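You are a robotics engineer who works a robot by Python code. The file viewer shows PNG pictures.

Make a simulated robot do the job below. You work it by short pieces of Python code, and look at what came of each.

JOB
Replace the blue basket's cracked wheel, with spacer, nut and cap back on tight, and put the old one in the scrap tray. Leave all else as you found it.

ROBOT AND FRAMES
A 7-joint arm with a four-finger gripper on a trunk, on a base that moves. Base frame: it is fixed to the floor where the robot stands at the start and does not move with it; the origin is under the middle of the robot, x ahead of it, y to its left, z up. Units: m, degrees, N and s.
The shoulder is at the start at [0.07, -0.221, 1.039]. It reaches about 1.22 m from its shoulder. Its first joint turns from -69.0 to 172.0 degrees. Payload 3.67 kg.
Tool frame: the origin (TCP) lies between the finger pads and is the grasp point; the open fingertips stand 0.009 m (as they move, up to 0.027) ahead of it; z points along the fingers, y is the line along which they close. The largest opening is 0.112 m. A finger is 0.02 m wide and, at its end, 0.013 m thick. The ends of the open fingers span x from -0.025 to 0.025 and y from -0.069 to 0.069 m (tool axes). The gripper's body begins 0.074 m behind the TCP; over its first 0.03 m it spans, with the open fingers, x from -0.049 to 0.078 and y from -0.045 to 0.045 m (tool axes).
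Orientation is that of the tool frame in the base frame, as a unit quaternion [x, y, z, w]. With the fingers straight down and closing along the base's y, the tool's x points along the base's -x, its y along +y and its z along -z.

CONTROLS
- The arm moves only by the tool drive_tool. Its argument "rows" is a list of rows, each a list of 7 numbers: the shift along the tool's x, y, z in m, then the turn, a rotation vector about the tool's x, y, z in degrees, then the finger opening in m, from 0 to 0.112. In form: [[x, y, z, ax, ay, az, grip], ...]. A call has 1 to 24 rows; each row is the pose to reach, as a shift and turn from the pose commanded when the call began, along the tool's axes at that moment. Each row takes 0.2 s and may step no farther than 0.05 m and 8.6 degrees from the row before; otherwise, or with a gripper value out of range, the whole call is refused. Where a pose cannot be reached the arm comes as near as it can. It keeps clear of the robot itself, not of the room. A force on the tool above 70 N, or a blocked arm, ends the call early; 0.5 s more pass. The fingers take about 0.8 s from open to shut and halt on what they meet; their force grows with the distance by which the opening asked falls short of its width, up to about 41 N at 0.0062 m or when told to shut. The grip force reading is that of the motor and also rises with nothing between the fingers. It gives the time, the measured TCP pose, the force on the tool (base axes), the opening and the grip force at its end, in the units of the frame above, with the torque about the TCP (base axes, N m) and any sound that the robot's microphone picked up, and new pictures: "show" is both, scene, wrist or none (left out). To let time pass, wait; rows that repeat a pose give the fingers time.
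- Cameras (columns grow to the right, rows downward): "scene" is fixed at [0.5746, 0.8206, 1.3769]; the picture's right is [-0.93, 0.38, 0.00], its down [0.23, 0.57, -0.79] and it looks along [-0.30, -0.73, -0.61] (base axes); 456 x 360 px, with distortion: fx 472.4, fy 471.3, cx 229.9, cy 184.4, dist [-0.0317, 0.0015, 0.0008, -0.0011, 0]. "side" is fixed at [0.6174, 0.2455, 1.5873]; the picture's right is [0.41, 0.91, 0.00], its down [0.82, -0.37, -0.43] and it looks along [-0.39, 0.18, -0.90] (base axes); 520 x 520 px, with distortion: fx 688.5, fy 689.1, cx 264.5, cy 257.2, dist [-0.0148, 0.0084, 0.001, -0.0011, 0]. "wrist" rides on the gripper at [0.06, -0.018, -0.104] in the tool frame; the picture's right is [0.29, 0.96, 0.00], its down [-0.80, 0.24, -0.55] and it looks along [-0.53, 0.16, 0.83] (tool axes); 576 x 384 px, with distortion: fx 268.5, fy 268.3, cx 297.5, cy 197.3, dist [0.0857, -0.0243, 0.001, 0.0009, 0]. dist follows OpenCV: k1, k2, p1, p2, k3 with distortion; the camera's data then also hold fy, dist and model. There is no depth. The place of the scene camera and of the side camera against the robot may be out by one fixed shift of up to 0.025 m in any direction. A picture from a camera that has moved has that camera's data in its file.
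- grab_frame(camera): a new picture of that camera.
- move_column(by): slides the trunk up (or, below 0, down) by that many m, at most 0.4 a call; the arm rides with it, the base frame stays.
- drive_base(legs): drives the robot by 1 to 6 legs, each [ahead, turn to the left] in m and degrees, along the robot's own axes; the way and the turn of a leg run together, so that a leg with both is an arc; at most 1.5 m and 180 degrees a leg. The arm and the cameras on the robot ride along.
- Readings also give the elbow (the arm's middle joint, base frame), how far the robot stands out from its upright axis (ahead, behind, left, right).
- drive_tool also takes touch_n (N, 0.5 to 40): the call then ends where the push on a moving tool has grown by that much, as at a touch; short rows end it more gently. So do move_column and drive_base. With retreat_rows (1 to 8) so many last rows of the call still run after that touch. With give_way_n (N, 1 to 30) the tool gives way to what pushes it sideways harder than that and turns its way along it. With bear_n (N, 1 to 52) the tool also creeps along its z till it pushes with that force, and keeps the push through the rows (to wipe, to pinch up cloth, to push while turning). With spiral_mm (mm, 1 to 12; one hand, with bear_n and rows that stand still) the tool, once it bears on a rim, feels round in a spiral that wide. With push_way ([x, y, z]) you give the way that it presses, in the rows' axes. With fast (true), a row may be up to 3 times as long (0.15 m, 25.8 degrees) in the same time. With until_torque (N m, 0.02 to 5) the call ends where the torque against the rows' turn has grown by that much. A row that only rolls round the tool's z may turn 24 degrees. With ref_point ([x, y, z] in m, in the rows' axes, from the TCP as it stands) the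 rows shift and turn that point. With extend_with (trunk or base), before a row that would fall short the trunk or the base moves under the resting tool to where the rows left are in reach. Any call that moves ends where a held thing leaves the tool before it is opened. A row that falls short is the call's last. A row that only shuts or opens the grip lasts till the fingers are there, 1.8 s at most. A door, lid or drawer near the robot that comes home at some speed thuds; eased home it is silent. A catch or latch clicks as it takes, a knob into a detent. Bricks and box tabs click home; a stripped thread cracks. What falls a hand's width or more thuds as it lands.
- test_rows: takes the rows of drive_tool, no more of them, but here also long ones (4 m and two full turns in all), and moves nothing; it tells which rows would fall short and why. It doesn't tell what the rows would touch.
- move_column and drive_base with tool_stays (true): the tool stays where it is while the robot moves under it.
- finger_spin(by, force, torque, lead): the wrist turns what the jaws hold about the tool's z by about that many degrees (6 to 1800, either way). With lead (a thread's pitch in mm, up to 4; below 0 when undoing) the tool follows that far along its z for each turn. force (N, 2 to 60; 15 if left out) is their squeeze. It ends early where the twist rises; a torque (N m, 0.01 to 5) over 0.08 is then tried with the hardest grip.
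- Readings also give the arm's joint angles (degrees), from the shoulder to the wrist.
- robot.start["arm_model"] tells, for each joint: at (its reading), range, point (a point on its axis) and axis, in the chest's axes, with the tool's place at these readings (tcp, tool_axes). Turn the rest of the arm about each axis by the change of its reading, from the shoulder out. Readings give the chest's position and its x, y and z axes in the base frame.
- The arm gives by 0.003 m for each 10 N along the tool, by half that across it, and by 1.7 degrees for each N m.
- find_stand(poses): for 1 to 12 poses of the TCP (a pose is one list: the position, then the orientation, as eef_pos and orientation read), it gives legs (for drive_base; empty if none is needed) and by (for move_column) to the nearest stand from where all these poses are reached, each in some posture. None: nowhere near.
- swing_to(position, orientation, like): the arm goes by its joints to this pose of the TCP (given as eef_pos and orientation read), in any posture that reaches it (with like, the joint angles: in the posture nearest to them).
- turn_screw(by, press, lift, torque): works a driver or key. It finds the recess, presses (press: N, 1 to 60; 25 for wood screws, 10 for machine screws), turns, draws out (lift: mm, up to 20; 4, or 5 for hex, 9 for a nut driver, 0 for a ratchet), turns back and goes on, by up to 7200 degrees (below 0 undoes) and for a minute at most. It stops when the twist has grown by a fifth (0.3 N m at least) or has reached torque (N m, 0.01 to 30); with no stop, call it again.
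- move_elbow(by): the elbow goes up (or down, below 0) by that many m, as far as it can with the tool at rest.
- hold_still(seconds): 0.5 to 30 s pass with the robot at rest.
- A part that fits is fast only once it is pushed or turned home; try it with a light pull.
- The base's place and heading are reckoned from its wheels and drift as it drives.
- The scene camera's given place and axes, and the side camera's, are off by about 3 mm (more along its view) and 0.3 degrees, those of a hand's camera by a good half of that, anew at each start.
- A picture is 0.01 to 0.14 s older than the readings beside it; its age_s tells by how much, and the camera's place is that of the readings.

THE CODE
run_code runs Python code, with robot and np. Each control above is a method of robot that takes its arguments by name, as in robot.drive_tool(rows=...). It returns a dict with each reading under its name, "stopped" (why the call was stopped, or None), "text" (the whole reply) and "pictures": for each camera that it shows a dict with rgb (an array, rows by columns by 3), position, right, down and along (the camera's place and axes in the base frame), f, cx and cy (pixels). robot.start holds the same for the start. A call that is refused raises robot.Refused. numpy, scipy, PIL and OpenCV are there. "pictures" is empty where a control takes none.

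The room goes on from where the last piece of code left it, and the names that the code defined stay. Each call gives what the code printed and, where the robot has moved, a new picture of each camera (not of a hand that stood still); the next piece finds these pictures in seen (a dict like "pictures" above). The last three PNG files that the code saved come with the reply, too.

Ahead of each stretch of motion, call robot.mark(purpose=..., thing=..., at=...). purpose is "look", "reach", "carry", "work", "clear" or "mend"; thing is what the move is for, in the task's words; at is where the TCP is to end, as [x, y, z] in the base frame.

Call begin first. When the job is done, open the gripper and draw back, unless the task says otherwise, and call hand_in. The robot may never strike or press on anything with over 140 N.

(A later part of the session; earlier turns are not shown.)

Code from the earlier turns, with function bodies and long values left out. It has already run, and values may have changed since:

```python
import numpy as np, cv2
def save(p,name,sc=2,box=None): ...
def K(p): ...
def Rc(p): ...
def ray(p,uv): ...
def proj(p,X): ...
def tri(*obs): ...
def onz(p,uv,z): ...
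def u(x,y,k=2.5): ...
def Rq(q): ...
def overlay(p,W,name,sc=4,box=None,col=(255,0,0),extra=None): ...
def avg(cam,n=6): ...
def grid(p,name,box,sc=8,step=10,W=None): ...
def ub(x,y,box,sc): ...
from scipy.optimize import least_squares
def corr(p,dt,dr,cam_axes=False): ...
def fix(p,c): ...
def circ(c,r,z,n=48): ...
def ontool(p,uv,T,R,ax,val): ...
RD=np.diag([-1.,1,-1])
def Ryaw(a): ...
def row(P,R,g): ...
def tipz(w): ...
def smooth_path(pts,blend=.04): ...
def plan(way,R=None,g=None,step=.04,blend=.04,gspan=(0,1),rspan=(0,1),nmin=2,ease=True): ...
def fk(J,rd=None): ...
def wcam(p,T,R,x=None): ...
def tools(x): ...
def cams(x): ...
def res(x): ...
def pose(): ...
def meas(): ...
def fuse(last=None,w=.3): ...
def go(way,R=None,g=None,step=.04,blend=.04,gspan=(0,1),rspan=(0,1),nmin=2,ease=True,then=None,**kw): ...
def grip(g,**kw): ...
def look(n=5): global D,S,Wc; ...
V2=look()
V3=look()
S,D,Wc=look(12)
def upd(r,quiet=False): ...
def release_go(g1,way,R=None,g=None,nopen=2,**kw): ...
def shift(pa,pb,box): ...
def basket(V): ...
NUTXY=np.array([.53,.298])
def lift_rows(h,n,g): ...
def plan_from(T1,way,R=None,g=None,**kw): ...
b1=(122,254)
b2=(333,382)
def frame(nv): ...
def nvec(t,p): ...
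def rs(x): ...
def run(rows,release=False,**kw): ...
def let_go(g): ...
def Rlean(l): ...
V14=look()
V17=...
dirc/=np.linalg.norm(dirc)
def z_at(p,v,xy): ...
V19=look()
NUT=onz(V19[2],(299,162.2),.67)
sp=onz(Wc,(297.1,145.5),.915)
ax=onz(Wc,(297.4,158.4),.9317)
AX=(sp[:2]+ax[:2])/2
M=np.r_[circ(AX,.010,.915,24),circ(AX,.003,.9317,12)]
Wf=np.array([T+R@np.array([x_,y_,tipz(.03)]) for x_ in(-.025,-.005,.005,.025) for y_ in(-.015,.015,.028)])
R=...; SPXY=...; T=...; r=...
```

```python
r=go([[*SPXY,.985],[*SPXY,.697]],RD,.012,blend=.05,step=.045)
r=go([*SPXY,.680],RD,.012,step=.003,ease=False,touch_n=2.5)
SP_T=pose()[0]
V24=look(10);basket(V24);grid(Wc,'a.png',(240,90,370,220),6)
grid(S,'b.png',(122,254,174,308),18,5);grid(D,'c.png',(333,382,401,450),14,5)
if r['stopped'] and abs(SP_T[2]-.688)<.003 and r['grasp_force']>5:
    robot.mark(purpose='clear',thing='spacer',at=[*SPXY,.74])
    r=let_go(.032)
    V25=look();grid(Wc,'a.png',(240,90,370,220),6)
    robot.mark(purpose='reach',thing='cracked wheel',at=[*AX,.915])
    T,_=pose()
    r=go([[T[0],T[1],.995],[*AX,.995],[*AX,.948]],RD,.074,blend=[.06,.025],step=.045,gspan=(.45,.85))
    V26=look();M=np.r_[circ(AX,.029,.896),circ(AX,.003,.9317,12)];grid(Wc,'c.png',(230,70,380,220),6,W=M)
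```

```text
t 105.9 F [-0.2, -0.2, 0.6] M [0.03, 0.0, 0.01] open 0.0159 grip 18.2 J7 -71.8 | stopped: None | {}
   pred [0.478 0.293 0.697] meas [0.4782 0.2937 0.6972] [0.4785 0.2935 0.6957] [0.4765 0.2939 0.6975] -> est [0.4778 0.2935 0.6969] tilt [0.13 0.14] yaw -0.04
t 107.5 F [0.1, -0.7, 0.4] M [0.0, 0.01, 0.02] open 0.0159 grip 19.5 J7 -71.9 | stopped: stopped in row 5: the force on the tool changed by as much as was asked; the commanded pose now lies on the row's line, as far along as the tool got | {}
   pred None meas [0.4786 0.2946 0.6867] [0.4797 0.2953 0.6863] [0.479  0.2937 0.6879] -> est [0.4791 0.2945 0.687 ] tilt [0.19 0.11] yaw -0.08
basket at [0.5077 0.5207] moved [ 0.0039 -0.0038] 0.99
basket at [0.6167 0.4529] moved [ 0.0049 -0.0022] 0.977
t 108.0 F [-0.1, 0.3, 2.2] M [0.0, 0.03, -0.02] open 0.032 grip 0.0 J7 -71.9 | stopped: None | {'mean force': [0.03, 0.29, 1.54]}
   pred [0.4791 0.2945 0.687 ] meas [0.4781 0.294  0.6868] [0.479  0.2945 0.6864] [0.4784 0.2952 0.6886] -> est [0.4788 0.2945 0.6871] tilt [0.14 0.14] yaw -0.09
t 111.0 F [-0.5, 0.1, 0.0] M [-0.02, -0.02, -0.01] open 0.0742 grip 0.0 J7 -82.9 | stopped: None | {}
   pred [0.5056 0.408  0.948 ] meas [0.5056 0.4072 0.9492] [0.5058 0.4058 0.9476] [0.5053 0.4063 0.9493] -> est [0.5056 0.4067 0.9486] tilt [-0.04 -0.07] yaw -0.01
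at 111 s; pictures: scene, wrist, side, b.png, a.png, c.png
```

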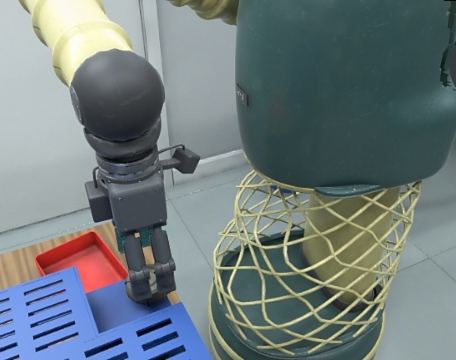

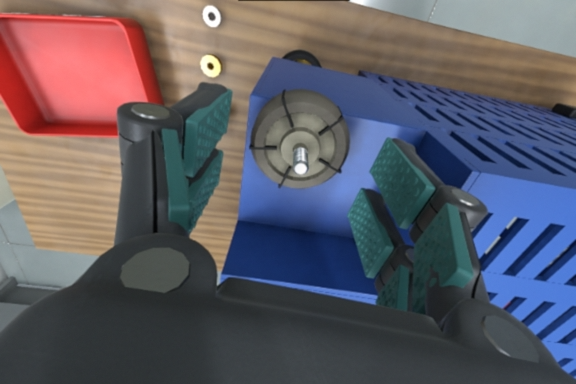

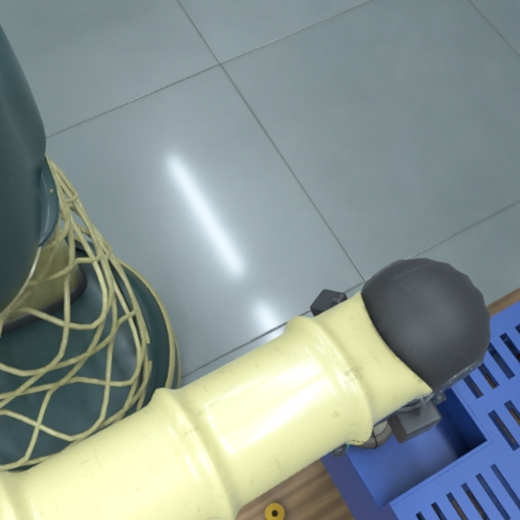

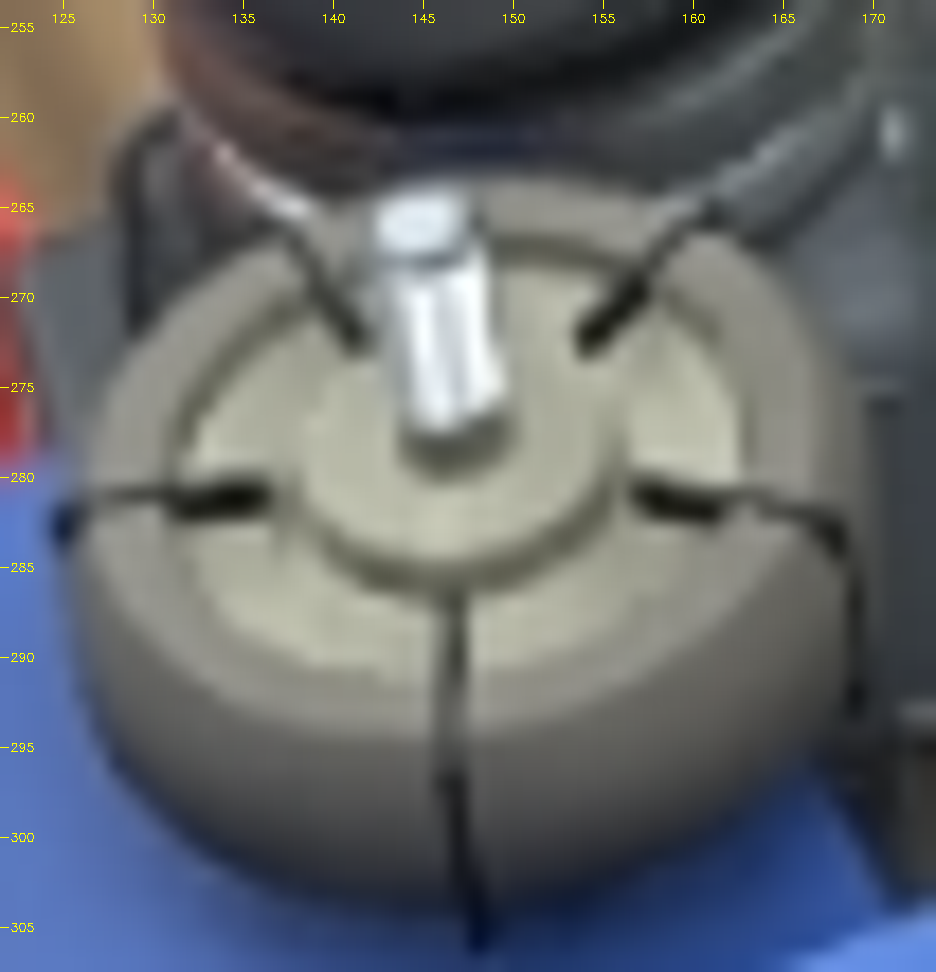

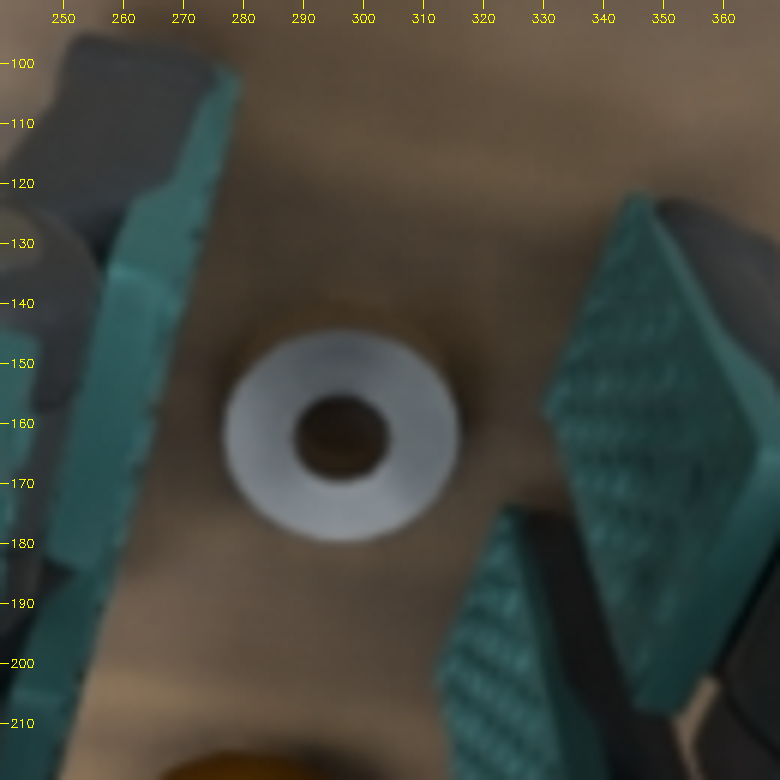

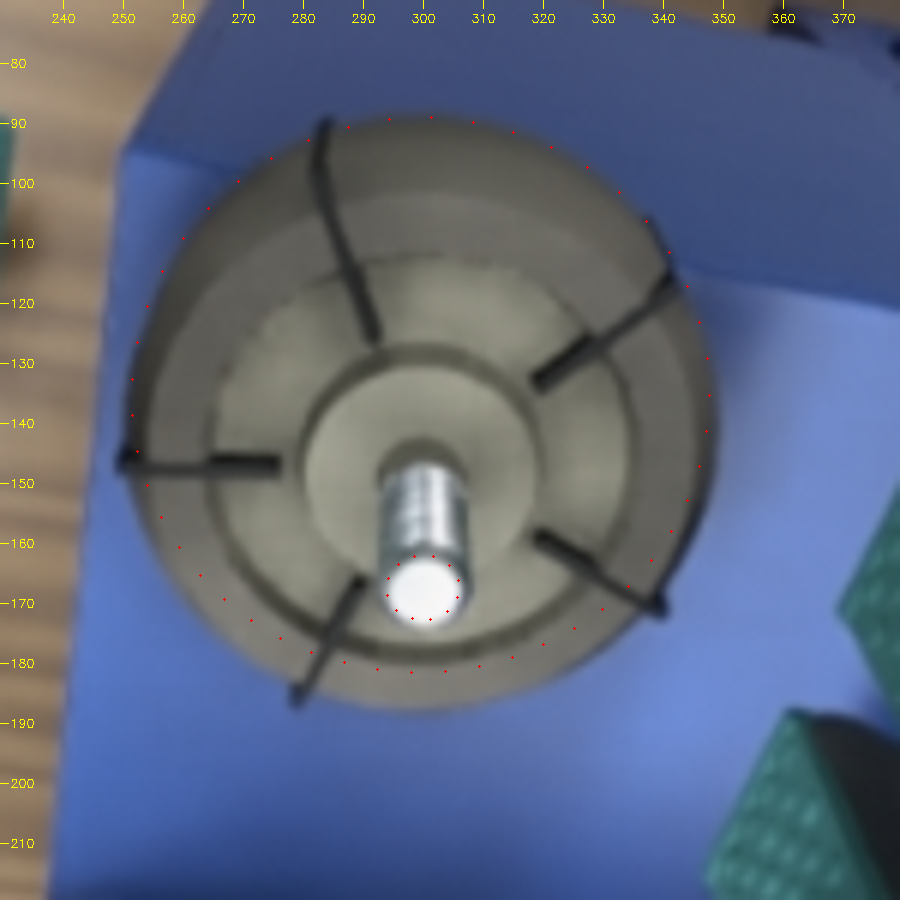

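```python
SP=onz(V25[2],(296.4,162.4),.666);print('spacer on table',SP)
ax=onz(Wc,(300.3,168.2),.9317);print(ax);AX=ax[:2]
r=go([*AX,.9165],RD,.070,step=.015,then=.048)
V27=look();grid(Wc,'a.png',(220,80,390,250),5)
if .05<r['opening']<.062:
    TRAY=np.array([.59,.153])
    robot.mark(purpose='carry',thing='cracked wheel',at=[*TRAY,.695])
    T,R=pose();r=go(T+[0,0,.062],None,.048,step=.016)
    V28=look();basket(V28);grid(Wc,'b.png',(220,80,390,250),5);grid(S,'c.png',(105,220,195,310),9)
```

```text
spacer on table [0.4787 0.2939 0.666 ]
[0.5059 0.4082 0.9317]
t 112.6 F [-0.5, 0.5, 0.8] M [0.02, -0.02, -0.04] open 0.0557 grip 27.5 J7 -82.2 | stopped: None | {}
   pred [0.5059 0.4082 0.9165] meas [0.5049 0.4082 0.9152] [0.5063 0.4086 0.9143] [0.5059 0.4081 0.916 ] -> est [0.5058 0.4083 0.9158] tilt [-0.06 -0.02] yaw 0.02
t 114.3 F [-0.8, -0.1, -1.1] M [0.05, 0.02, 0.02] open 0.0557 grip 40.1 J7 -83.8 | stopped: None | {}
   pred [0.5058 0.4083 0.9778] meas [0.5044 0.409  0.9766] [0.5064 0.4085 0.9757] [0.5049 0.4095 0.9786] -> est [0.5054 0.4088 0.9771] tilt [-0.07 -0.05] yaw 0.09
basket at [0.5077 0.5207] moved [ 0.0039 -0.0037] 0.982
basket at [0.6167 0.4529] moved [ 0.005  -0.0021] 0.979
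at 114 s; pictures: scene, wrist, side, a.png, b.png, c.png
```

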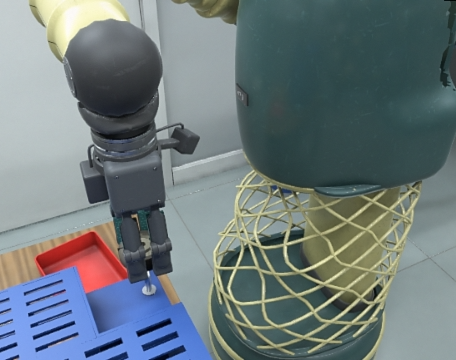

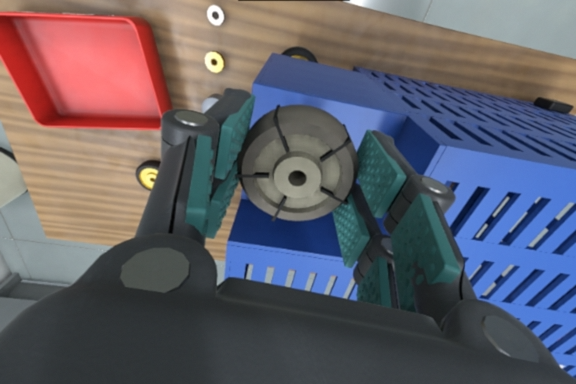

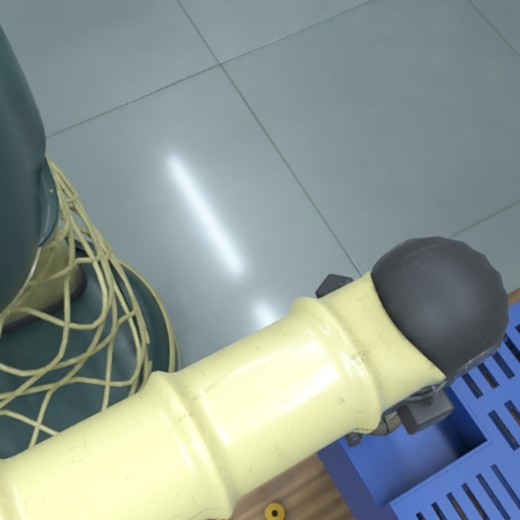

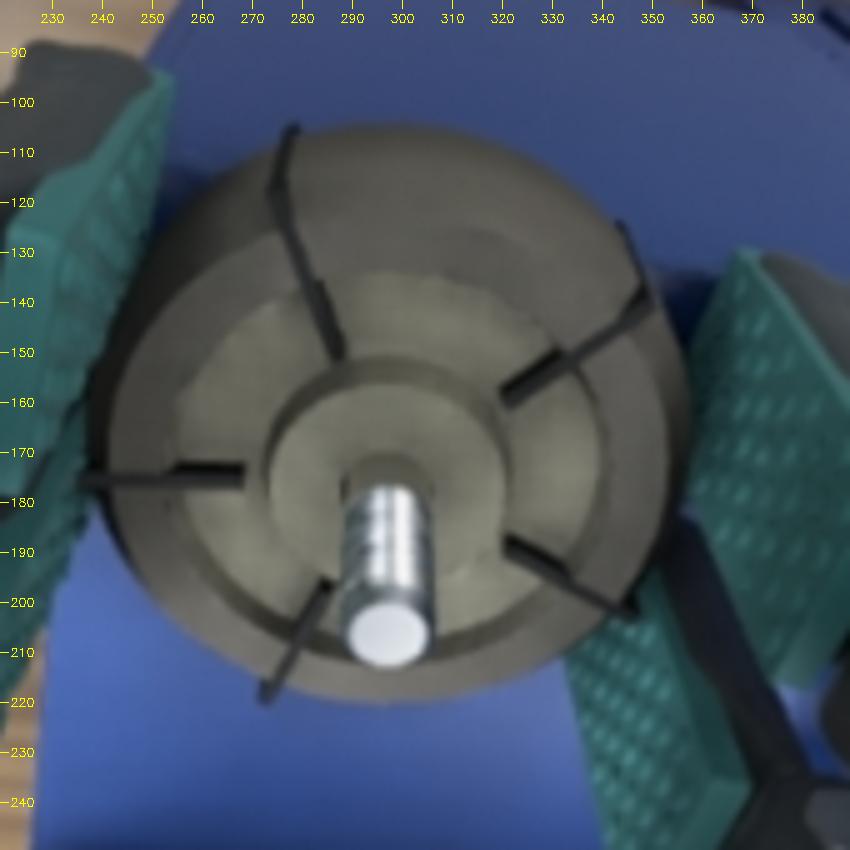

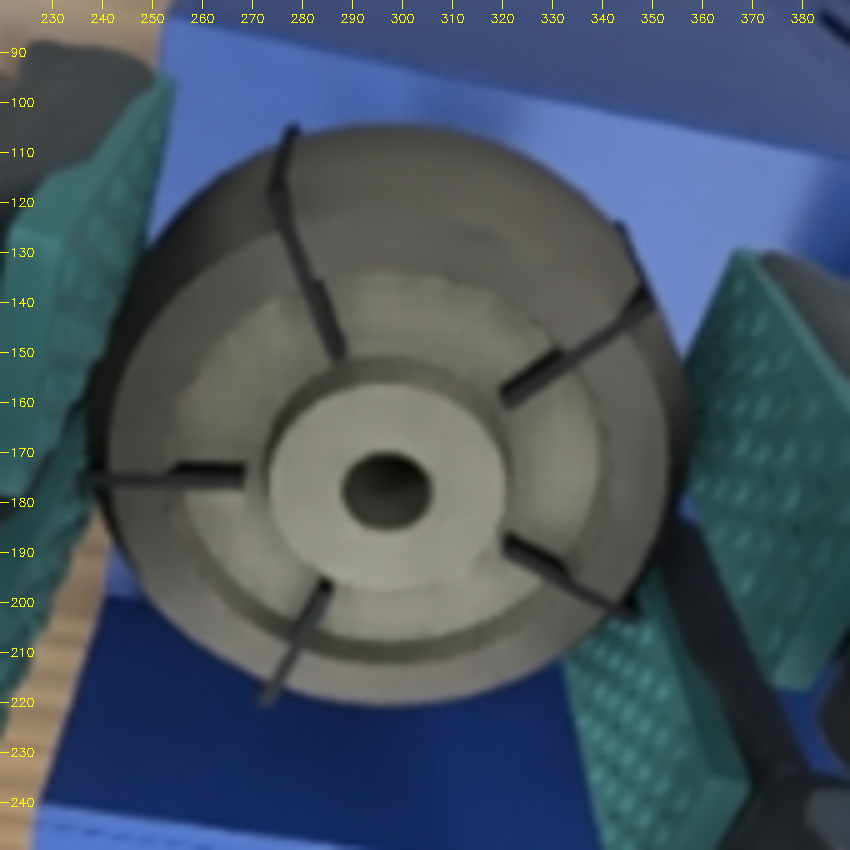

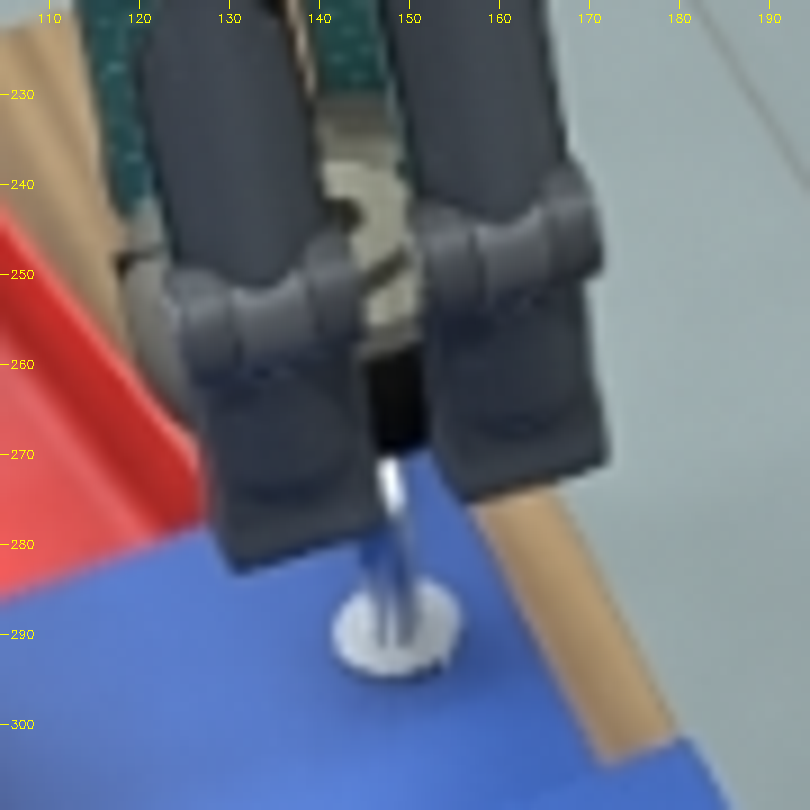

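```python
r=go([[.54,.28,.985],[*TRAY,.84],[*TRAY,.702]],RD,.048,blend=[.07,.07],step=.045)
r=go([*TRAY,.682],RD,.048,step=.004,ease=False,touch_n=3)
V29=look(10);overlay(Wc,None,'a.png',2)
grid(S,'b.png',(122,254,174,308),18,5);grid(D,'c.png',(345,395,389,439),20,5)
```

```text
t 117.4 F [-0.6, -0.6, 0.3] M [-0.03, -0.03, 0.0] open 0.0557 grip 39.9 J7 -86.6 | stopped: None | {}
   pred [0.59  0.153 0.702] meas [0.5904 0.1529 0.703 ] [0.592  0.1522 0.7008] [0.5904 0.153  0.7031] -> est [0.5908 0.1528 0.7023] tilt [-0.08  0.01] yaw 0.07
t 118.9 F [0.6, 0.6, 1.6] M [-0.04, 0.01, 0.0] open 0.0557 grip 39.7 J7 -86.5 | stopped: stopped in row 5: the force on the tool changed by as much as was asked; the commanded pose now lies on the row's line, as far along as the tool got | {}
   pred None meas [0.5926 0.1533 0.6913] [0.5942 0.1547 0.6889] [0.5915 0.154  0.6919] -> est [0.5928 0.154  0.6907] tilt [-0.13 -0.05] yaw 0.06
at 119 s; pictures: scene, wrist, side, a.png, b.png, c.png
```

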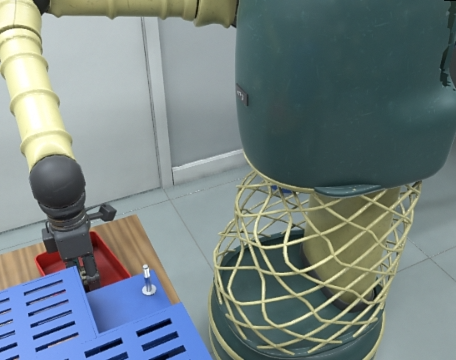

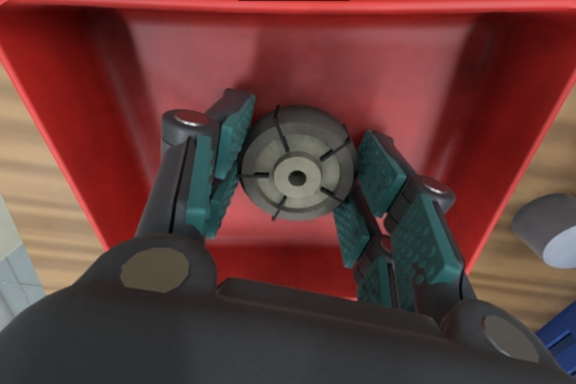

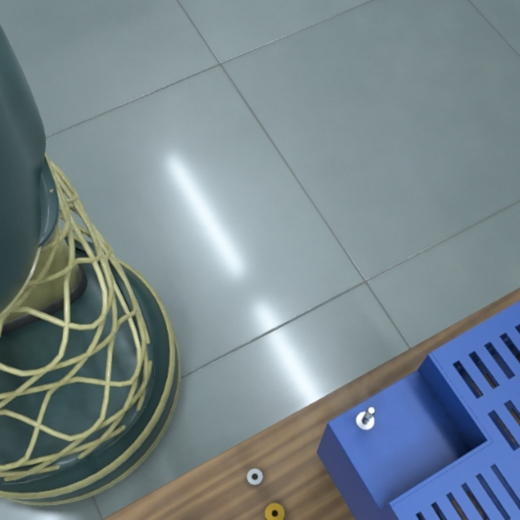

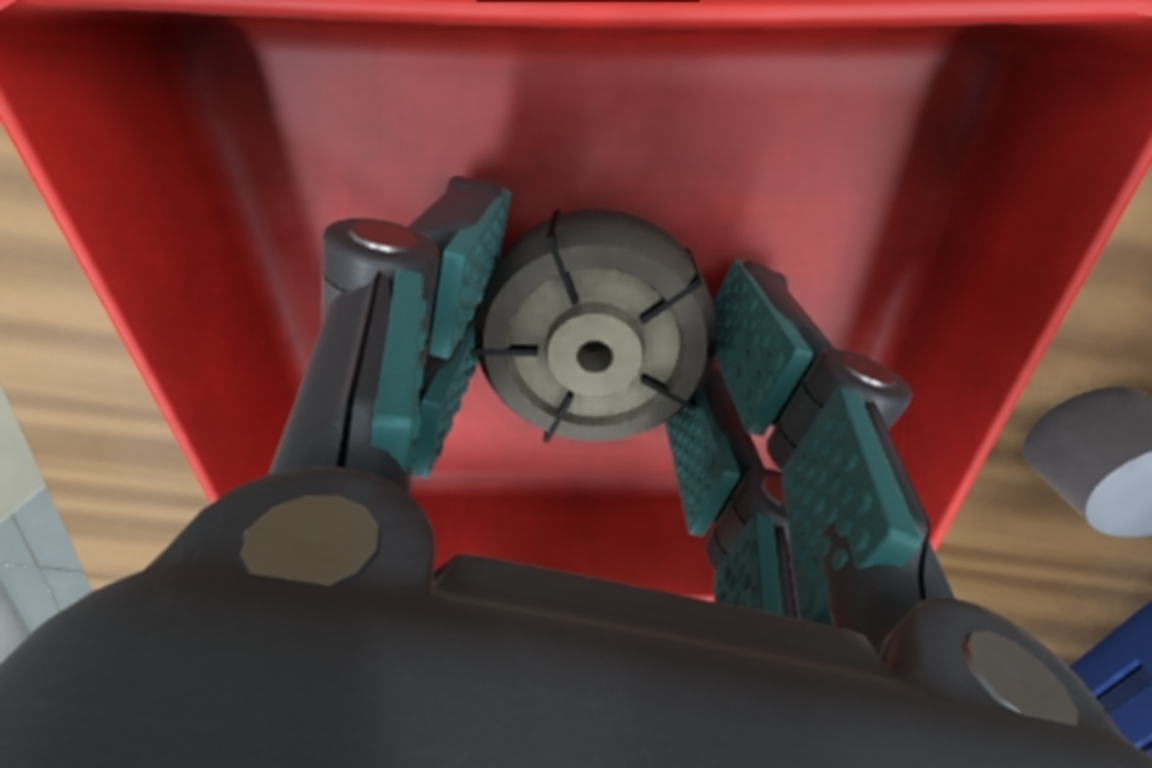

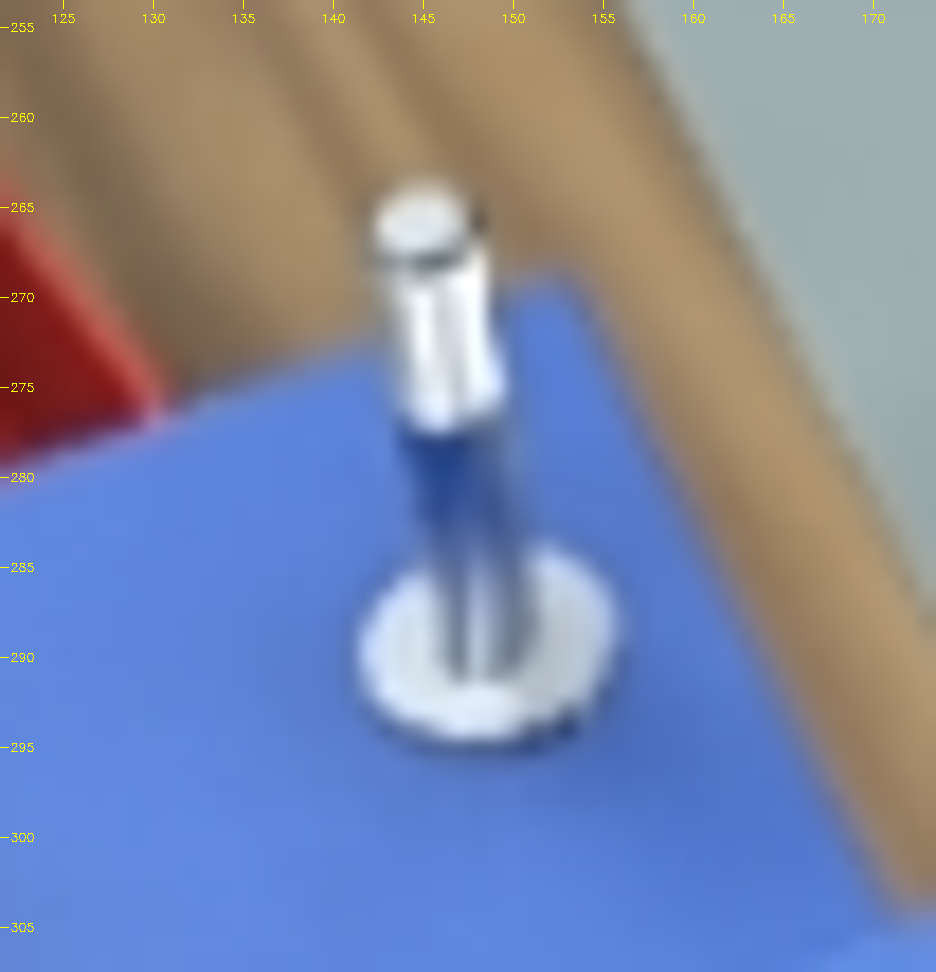

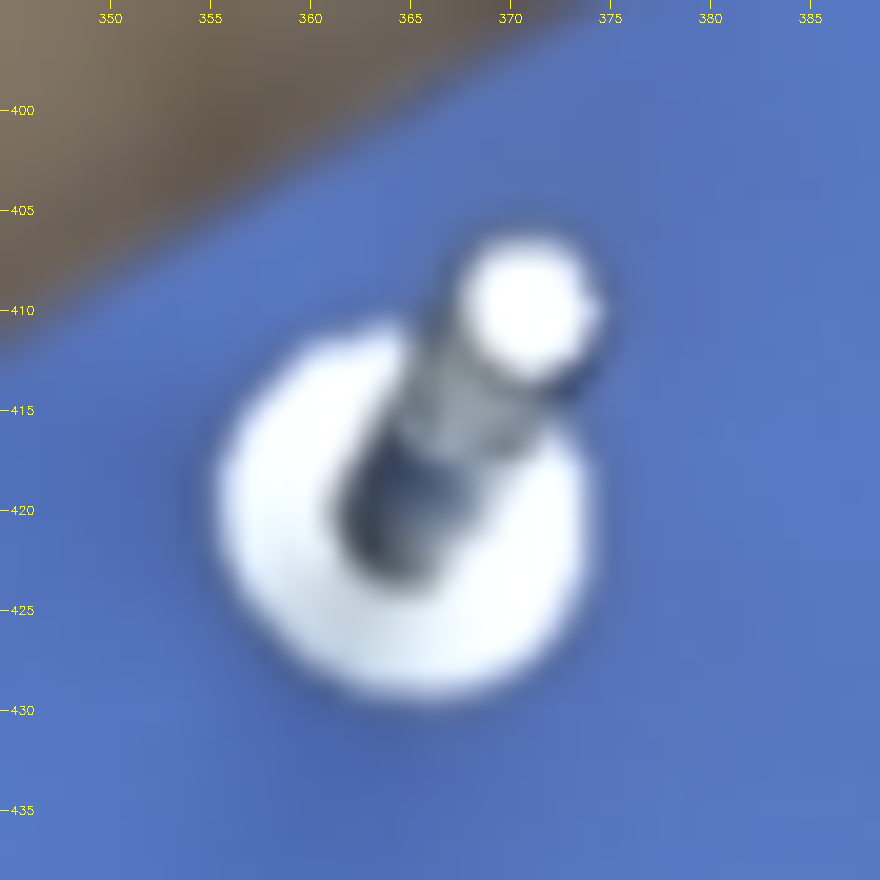

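```python
AXF=tri((S,ub(421,224,b1,18)),(D,ub(529,308,(345,395),20)))[0];print('axle top',AXF,'collar',tri((S,ub(489,640,b1,18)),(D,ub(404,512,(345,395),20))))
SPARE=np.mean([onz(V2[2],u(354,482),.682),onz(V3[2],u(363,473),.682),onz(V14[2],(51,36),.682),onz(V17[2],(49.5,32),.682)],0)[:2];print(SPARE,onz(V2[2],u(354,482),.682),onz(V14[2],(51,36),.682))
robot.mark(purpose='clear',thing='cracked wheel',at=[*TRAY,.76])
r=let_go(.072)
robot.mark(purpose='reach',thing='new wheel',at=[*SPARE,.689])
T,_=pose()
r=go([[T[0],T[1],.775],[*SPARE,.775],[*SPARE,.722]],RD,.078,blend=[.035,.035],step=.04,gspan=(.3,.7))
V30=look();M=np.r_[circ(SPARE,.029,.671),circ(SPARE,.0043,.682,12),circ(SPARE,.011,.682,24)];grid(Wc,'a.png',(230,70,380,220),7,W=M)
```

```text
axle top [0.5052 0.4084 0.9314] collar (array([0.5052, 0.4083, 0.8869]), [0.00027933684635979034, 0.0002793368463597536])
[0.7358 0.2257] [0.7344 0.2269 0.682 ] [0.7371 0.225  0.682 ]
t 119.4 F [-0.3, 0.8, 0.0] M [-0.01, 0.01, 0.0] open 0.0714 grip 0.2 J7 -86.5 | stopped: None | {'mean force': [0.25, 0.2, 0.23]}
   pred [0.5928 0.154  0.6907] meas [0.5927 0.1531 0.6911] [0.5943 0.1544 0.6887] [0.5914 0.1532 0.6911] -> est [0.5928 0.1538 0.6905] tilt [-0.14 -0.07] yaw 0.06
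t 121.8 F [-0.4, -0.5, -0.2] M [0.04, 0.03, -0.01] open 0.0773 grip 0.0 J7 -103.7 | stopped: None | {}
   pred [0.7358 0.2257 0.722 ] meas [0.7344 0.2241 0.7232] [0.7337 0.2245 0.7213] [0.7323 0.2242 0.7233] -> est [0.7339 0.2246 0.7225] tilt [0.13 0.13] yaw 0.0
at 122 s; pictures: scene, wrist, side, a.png
```

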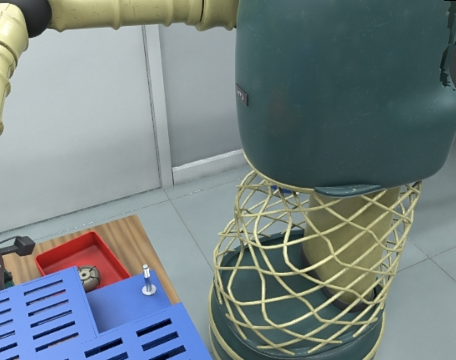

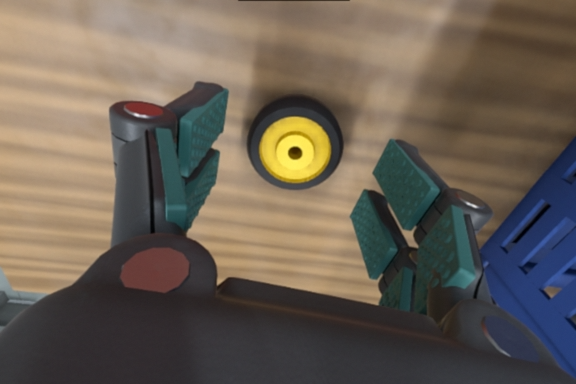

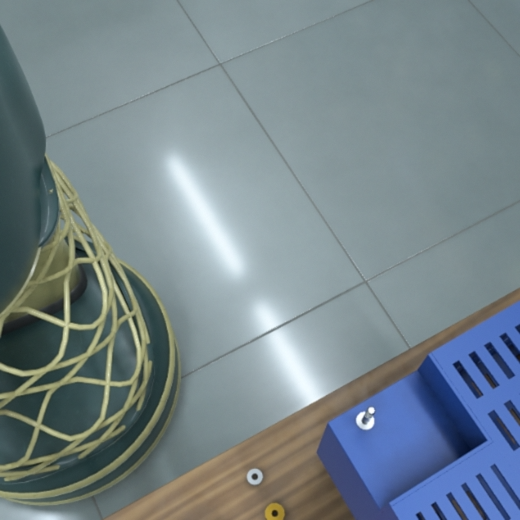

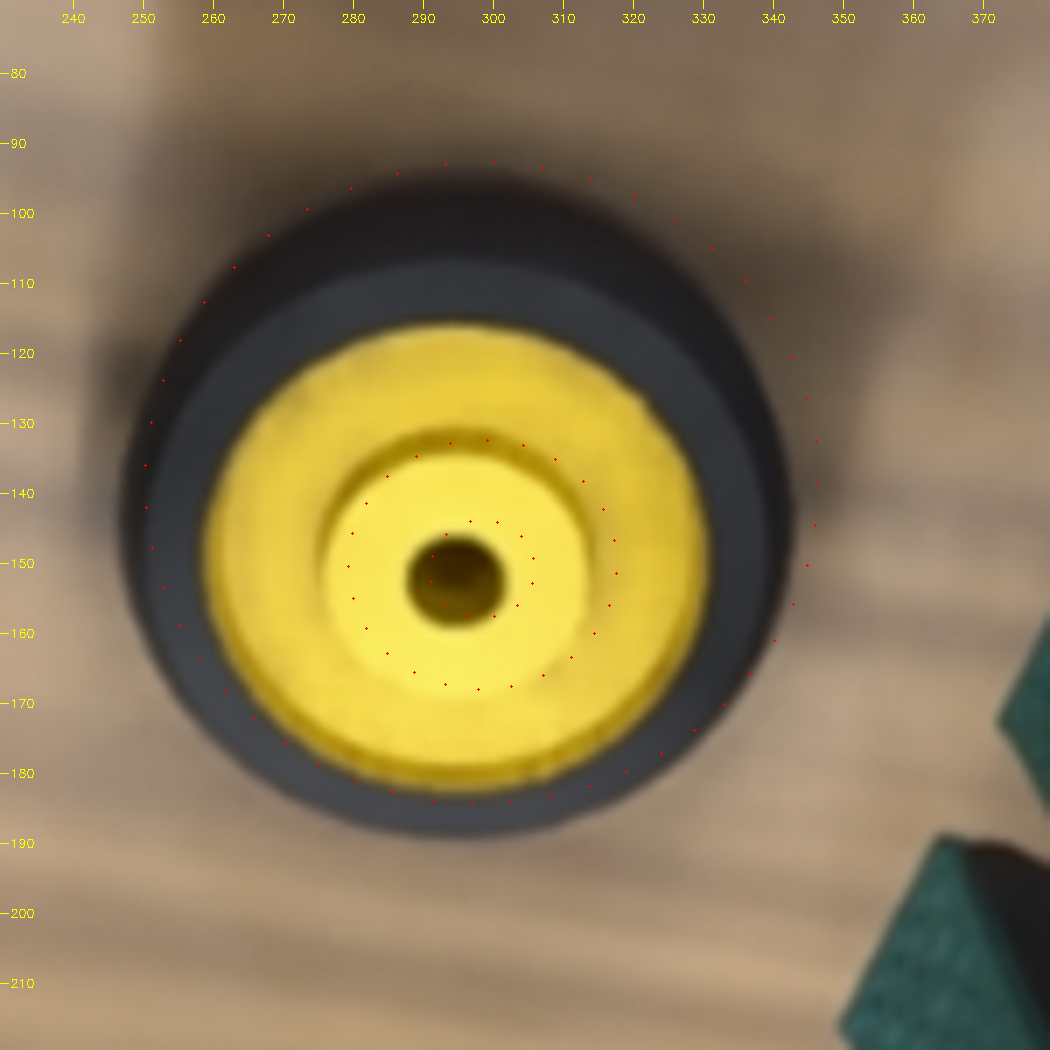

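```python
SPARE=onz(Wc,(294.7,152.8),.682)[:2];print(SPARE)
r=go([*SPARE,.6892],RD,.070,step=.015,then=.048)
V31=look();grid(Wc,'a.png',(220,80,390,250),6)
print('old wheel bore in tool',ontool(V28[2],(296.8,177.9),V28[2]['T'],V28[2]['R'],2,.0068))
```

```text
[0.7376 0.224 ]
t 123.4 F [-0.1, -0.5, 0.2] M [-0.01, 0.02, 0.0] open 0.0569 grip 32.0 J7 -104.3 | stopped: None | {}
   pred [0.7376 0.224  0.6892] meas [0.7376 0.2246 0.6892] [0.7387 0.224  0.6893] [0.7377 0.2245 0.6892] -> est [0.7378 0.2242 0.6892] tilt [0.03 0.09] yaw -0.0
old wheel bore in tool [-0.0007 -0.0002  0.0068]
at 123 s; pictures: scene, wrist, side, a.png
```

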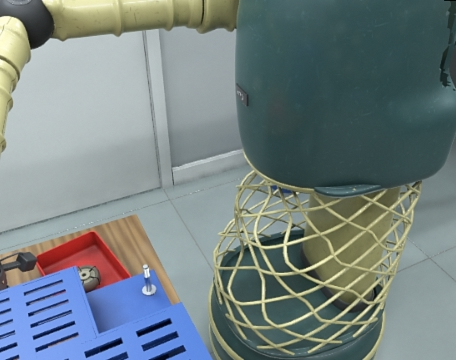

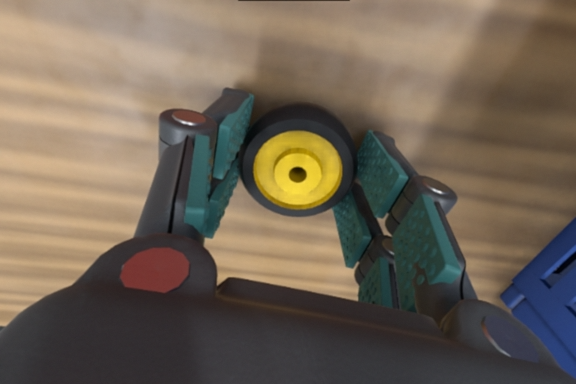

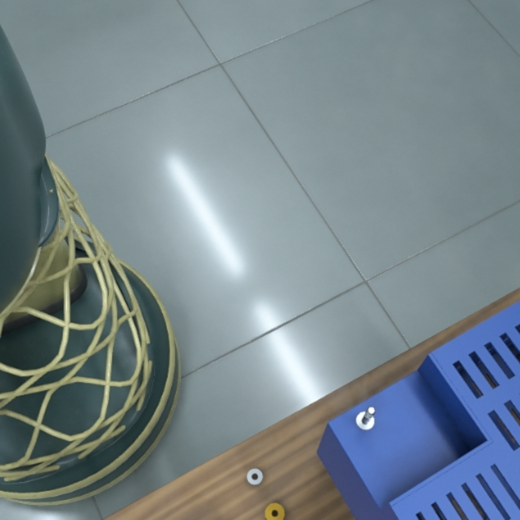

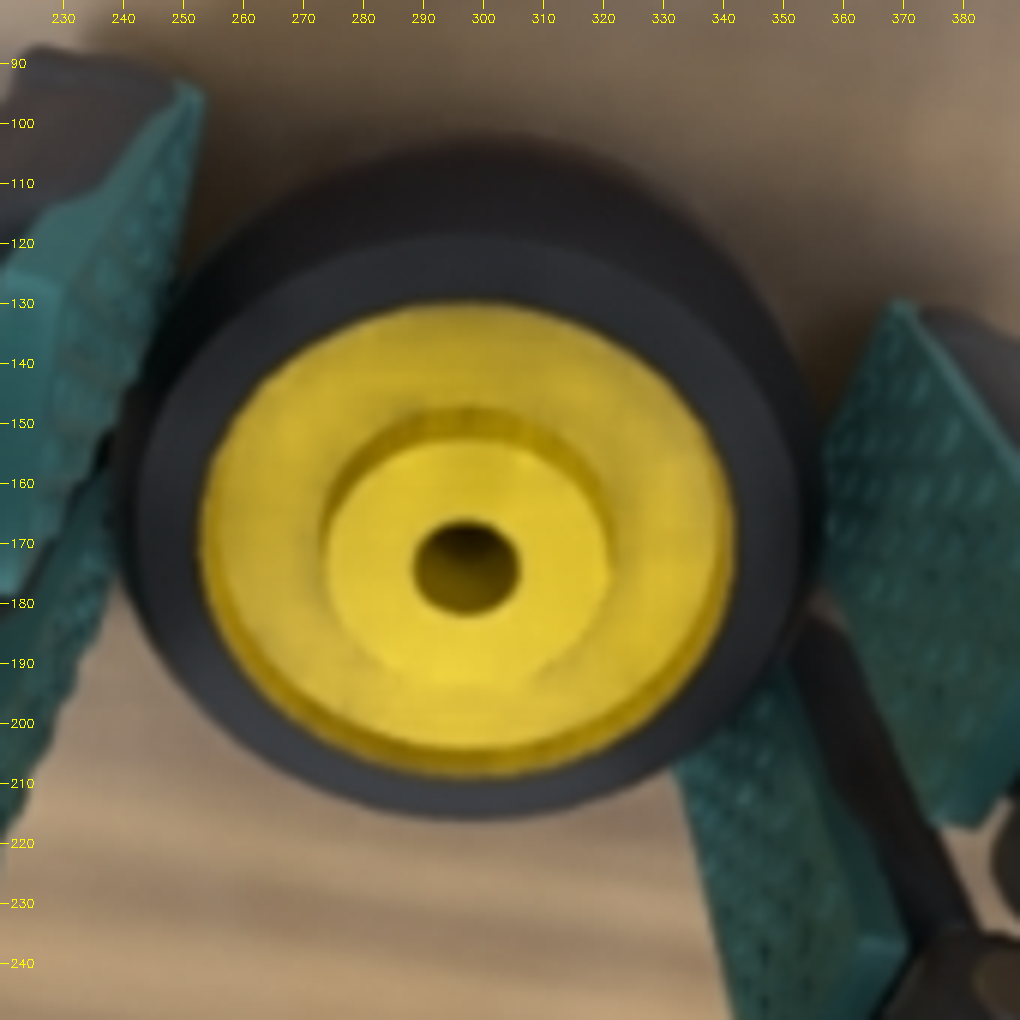

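```python
hole=ontool(Wc,(297.3,174.3),*pose(),2,.0075);print(hole)
AX=np.array([.5059,.4082])
tgt=AX-(RD@hole)[:2]
robot.mark(purpose='carry',thing='new wheel',at=[*tgt,.917])
T,_=pose()
r=go([[T[0],T[1],.80],[.58,.28,1.01],[*tgt,1.01],[*tgt,.970]],RD,.048,blend=[.05,.05,.03],step=.045)
V32=look(8)
def register(ref,new,patches,verbose=True):
    """translation of the new view (base axes) that makes it agree with the ref view; patches: (x,y,z,half)"""
    obs=[]
    ga=cv2.cvtColor(ref['rgb'],cv2.COLOR_RGB2GRAY).astype(np.float32);gb=cv2.cvtColor(new['rgb'],cv2.COLOR_RGB2GRAY).astype(np.float32)
    for x_,y_,z_,h in patches:
        res_=.0004
        def rect(p,g,hh):
            n=int(round(hh/res_));a=np.arange(-n,n+1)*res_;XX,YY=np.meshgrid(x_+a,y_+a);q=proj(p,np.c_[XX.ravel(),YY.ravel(),np.full(XX.size,z_)]).astype(np.float32).reshape(*XX.shape,2)
            return cv2.remap(g,q[...,0],q[...,1],cv2.INTER_CUBIC),n
        A,na=rect(ref,ga,h);B,nb=rect(new,gb,h+.008)
        m=cv2.matchTemplate(B,A,cv2.TM_CCOEFF_NORMED);_,mv,_,l=cv2.minMaxLoc(m);Wm=np.array([[1,0,l[0]],[0,1,l[1]]],np.float32)
        try: mv,Wm=cv2.findTransformECC(A,B,Wm,cv2.MOTION_TRANSLATION,(3,50,1e-5),None,1)
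        except Exception: pass
        d=(Wm[:,2]-(nb-na))*res_
        if verbose:print('  patch',(x_,y_,z_),(d*1000).round(2),round(mv,3))
        if mv>.9: obs.append((np.array([x_,y_,z_]),proj(new,[x_+d[0],y_+d[1],z_])[0]))
    f=lambda t:np.r_[np.concatenate([proj(corr(new,t,np.zeros(3)),P)[0]-q for P,q in obs])/.2,t/.002]
    so=least_squares(f,np.zeros(3),x_scale=.001)
    if verbose:print('  corr',so.x,'res',so.fun.round(1))
    return so.x
PAT=[(.4915,.374,.885,.007),(.586,.382,.937,.008),(.505,.512,.937,.014),(.505,.57,.937,.02),(.555,.54,.937,.018),(.53,.298,.67,.02)]
for V in(V26,V28,V32):
    c=register(V27[2],V[2],PAT);print('TCP in the frame of the seated old wheel',V[2]['T']+c)
print('seated',V27[2]['T'],'axle',onz(V27[2],(297.2,206.5),.9317),'bore',onz(V27[2],(296.8,177.9),.909))
grid(Wc,'a.png',(220,80,390,250),6);grid(S,'c.png',(105,220,195,310),9)
```

```text
[ 0.0008 -0.0004  0.0075]
t 126.8 F [-0.2, -0.7, -0.7] M [0.01, 0.01, 0.01] open 0.0569 grip 40.7 J7 -83.7 | stopped: None | {}
   pred [0.5067 0.4086 0.97  ] meas [0.5047 0.4111 0.968 ] [0.5046 0.4108 0.9684] [0.505  0.4106 0.9696] -> est [0.5052 0.4104 0.9689] tilt [ 0.01 -0.12] yaw -0.04
  patch (0.4915, 0.374, 0.885) [-8.47 -4.86] 0.497
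  patch (0.586, 0.382, 0.937) [-1.62 -8.06] 0.591
  patch (0.505, 0.512, 0.937) [-1.42 -0.78] 0.485
  patch (0.505, 0.57, 0.937) [-17.25  11.03] 0.414
  patch (0.555, 0.54, 0.937) [ 2.43 -4.7 ] 0.707
  patch (0.53, 0.298, 0.67) [-0.47  0.13] 0.989
  corr [ 0.0004 -0.0001  0.0001] res [-0.   0.   0.2 -0.   0.1]
TCP in the frame of the seated old wheel [0.506  0.4066 0.9487]
  patch (0.4915, 0.374, 0.885) [24.01  3.63] 0.506
  patch (0.586, 0.382, 0.937) [ -5.58 -11.2 ] 0.839
  patch (0.505, 0.512, 0.937) [-1.86 -2.7 ] 0.529
  patch (0.505, 0.57, 0.937) [ 7.31 -3.56] 0.034
  patch (0.555, 0.54, 0.937) [ 1.96 -2.77] 0.691
  patch (0.53, 0.298, 0.67) [-0.6 -0.3] 0.995
  corr [0.0006 0.0003 0.    ] res [0.  0.  0.3 0.2 0. ]
TCP in the frame of the seated old wheel [0.506  0.4091 0.9772]
  patch (0.4915, 0.374, 0.885) [23.37  1.93] 0.608
  patch (0.586, 0.382, 0.937) [-19.02 -11.15] 0.92
  patch (0.505, 0.512, 0.937) [-1.32 -2.44] 0.548
  patch (0.505, 0.57, 0.937) [-40.71 -11.34] 0.027
  patch (0.555, 0.54, 0.937) [ 2.38 -2.42] 0.712
  patch (0.53, 0.298, 0.67) [-0.62 -0.28] 0.995
  corr [-0.007   0.0138  0.0292] res [ 14.1   2.  -24.5  -2.   -3.5   6.9  14.6]
TCP in the frame of the seated old wheel [0.4982 0.4242 0.9982]
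seated [0.5058 0.4083 0.9158] axle [0.5067 0.4083 0.9317] bore [0.5065 0.4081 0.909 ]
at 127 s; pictures: scene, wrist, side, a.png, c.png
```

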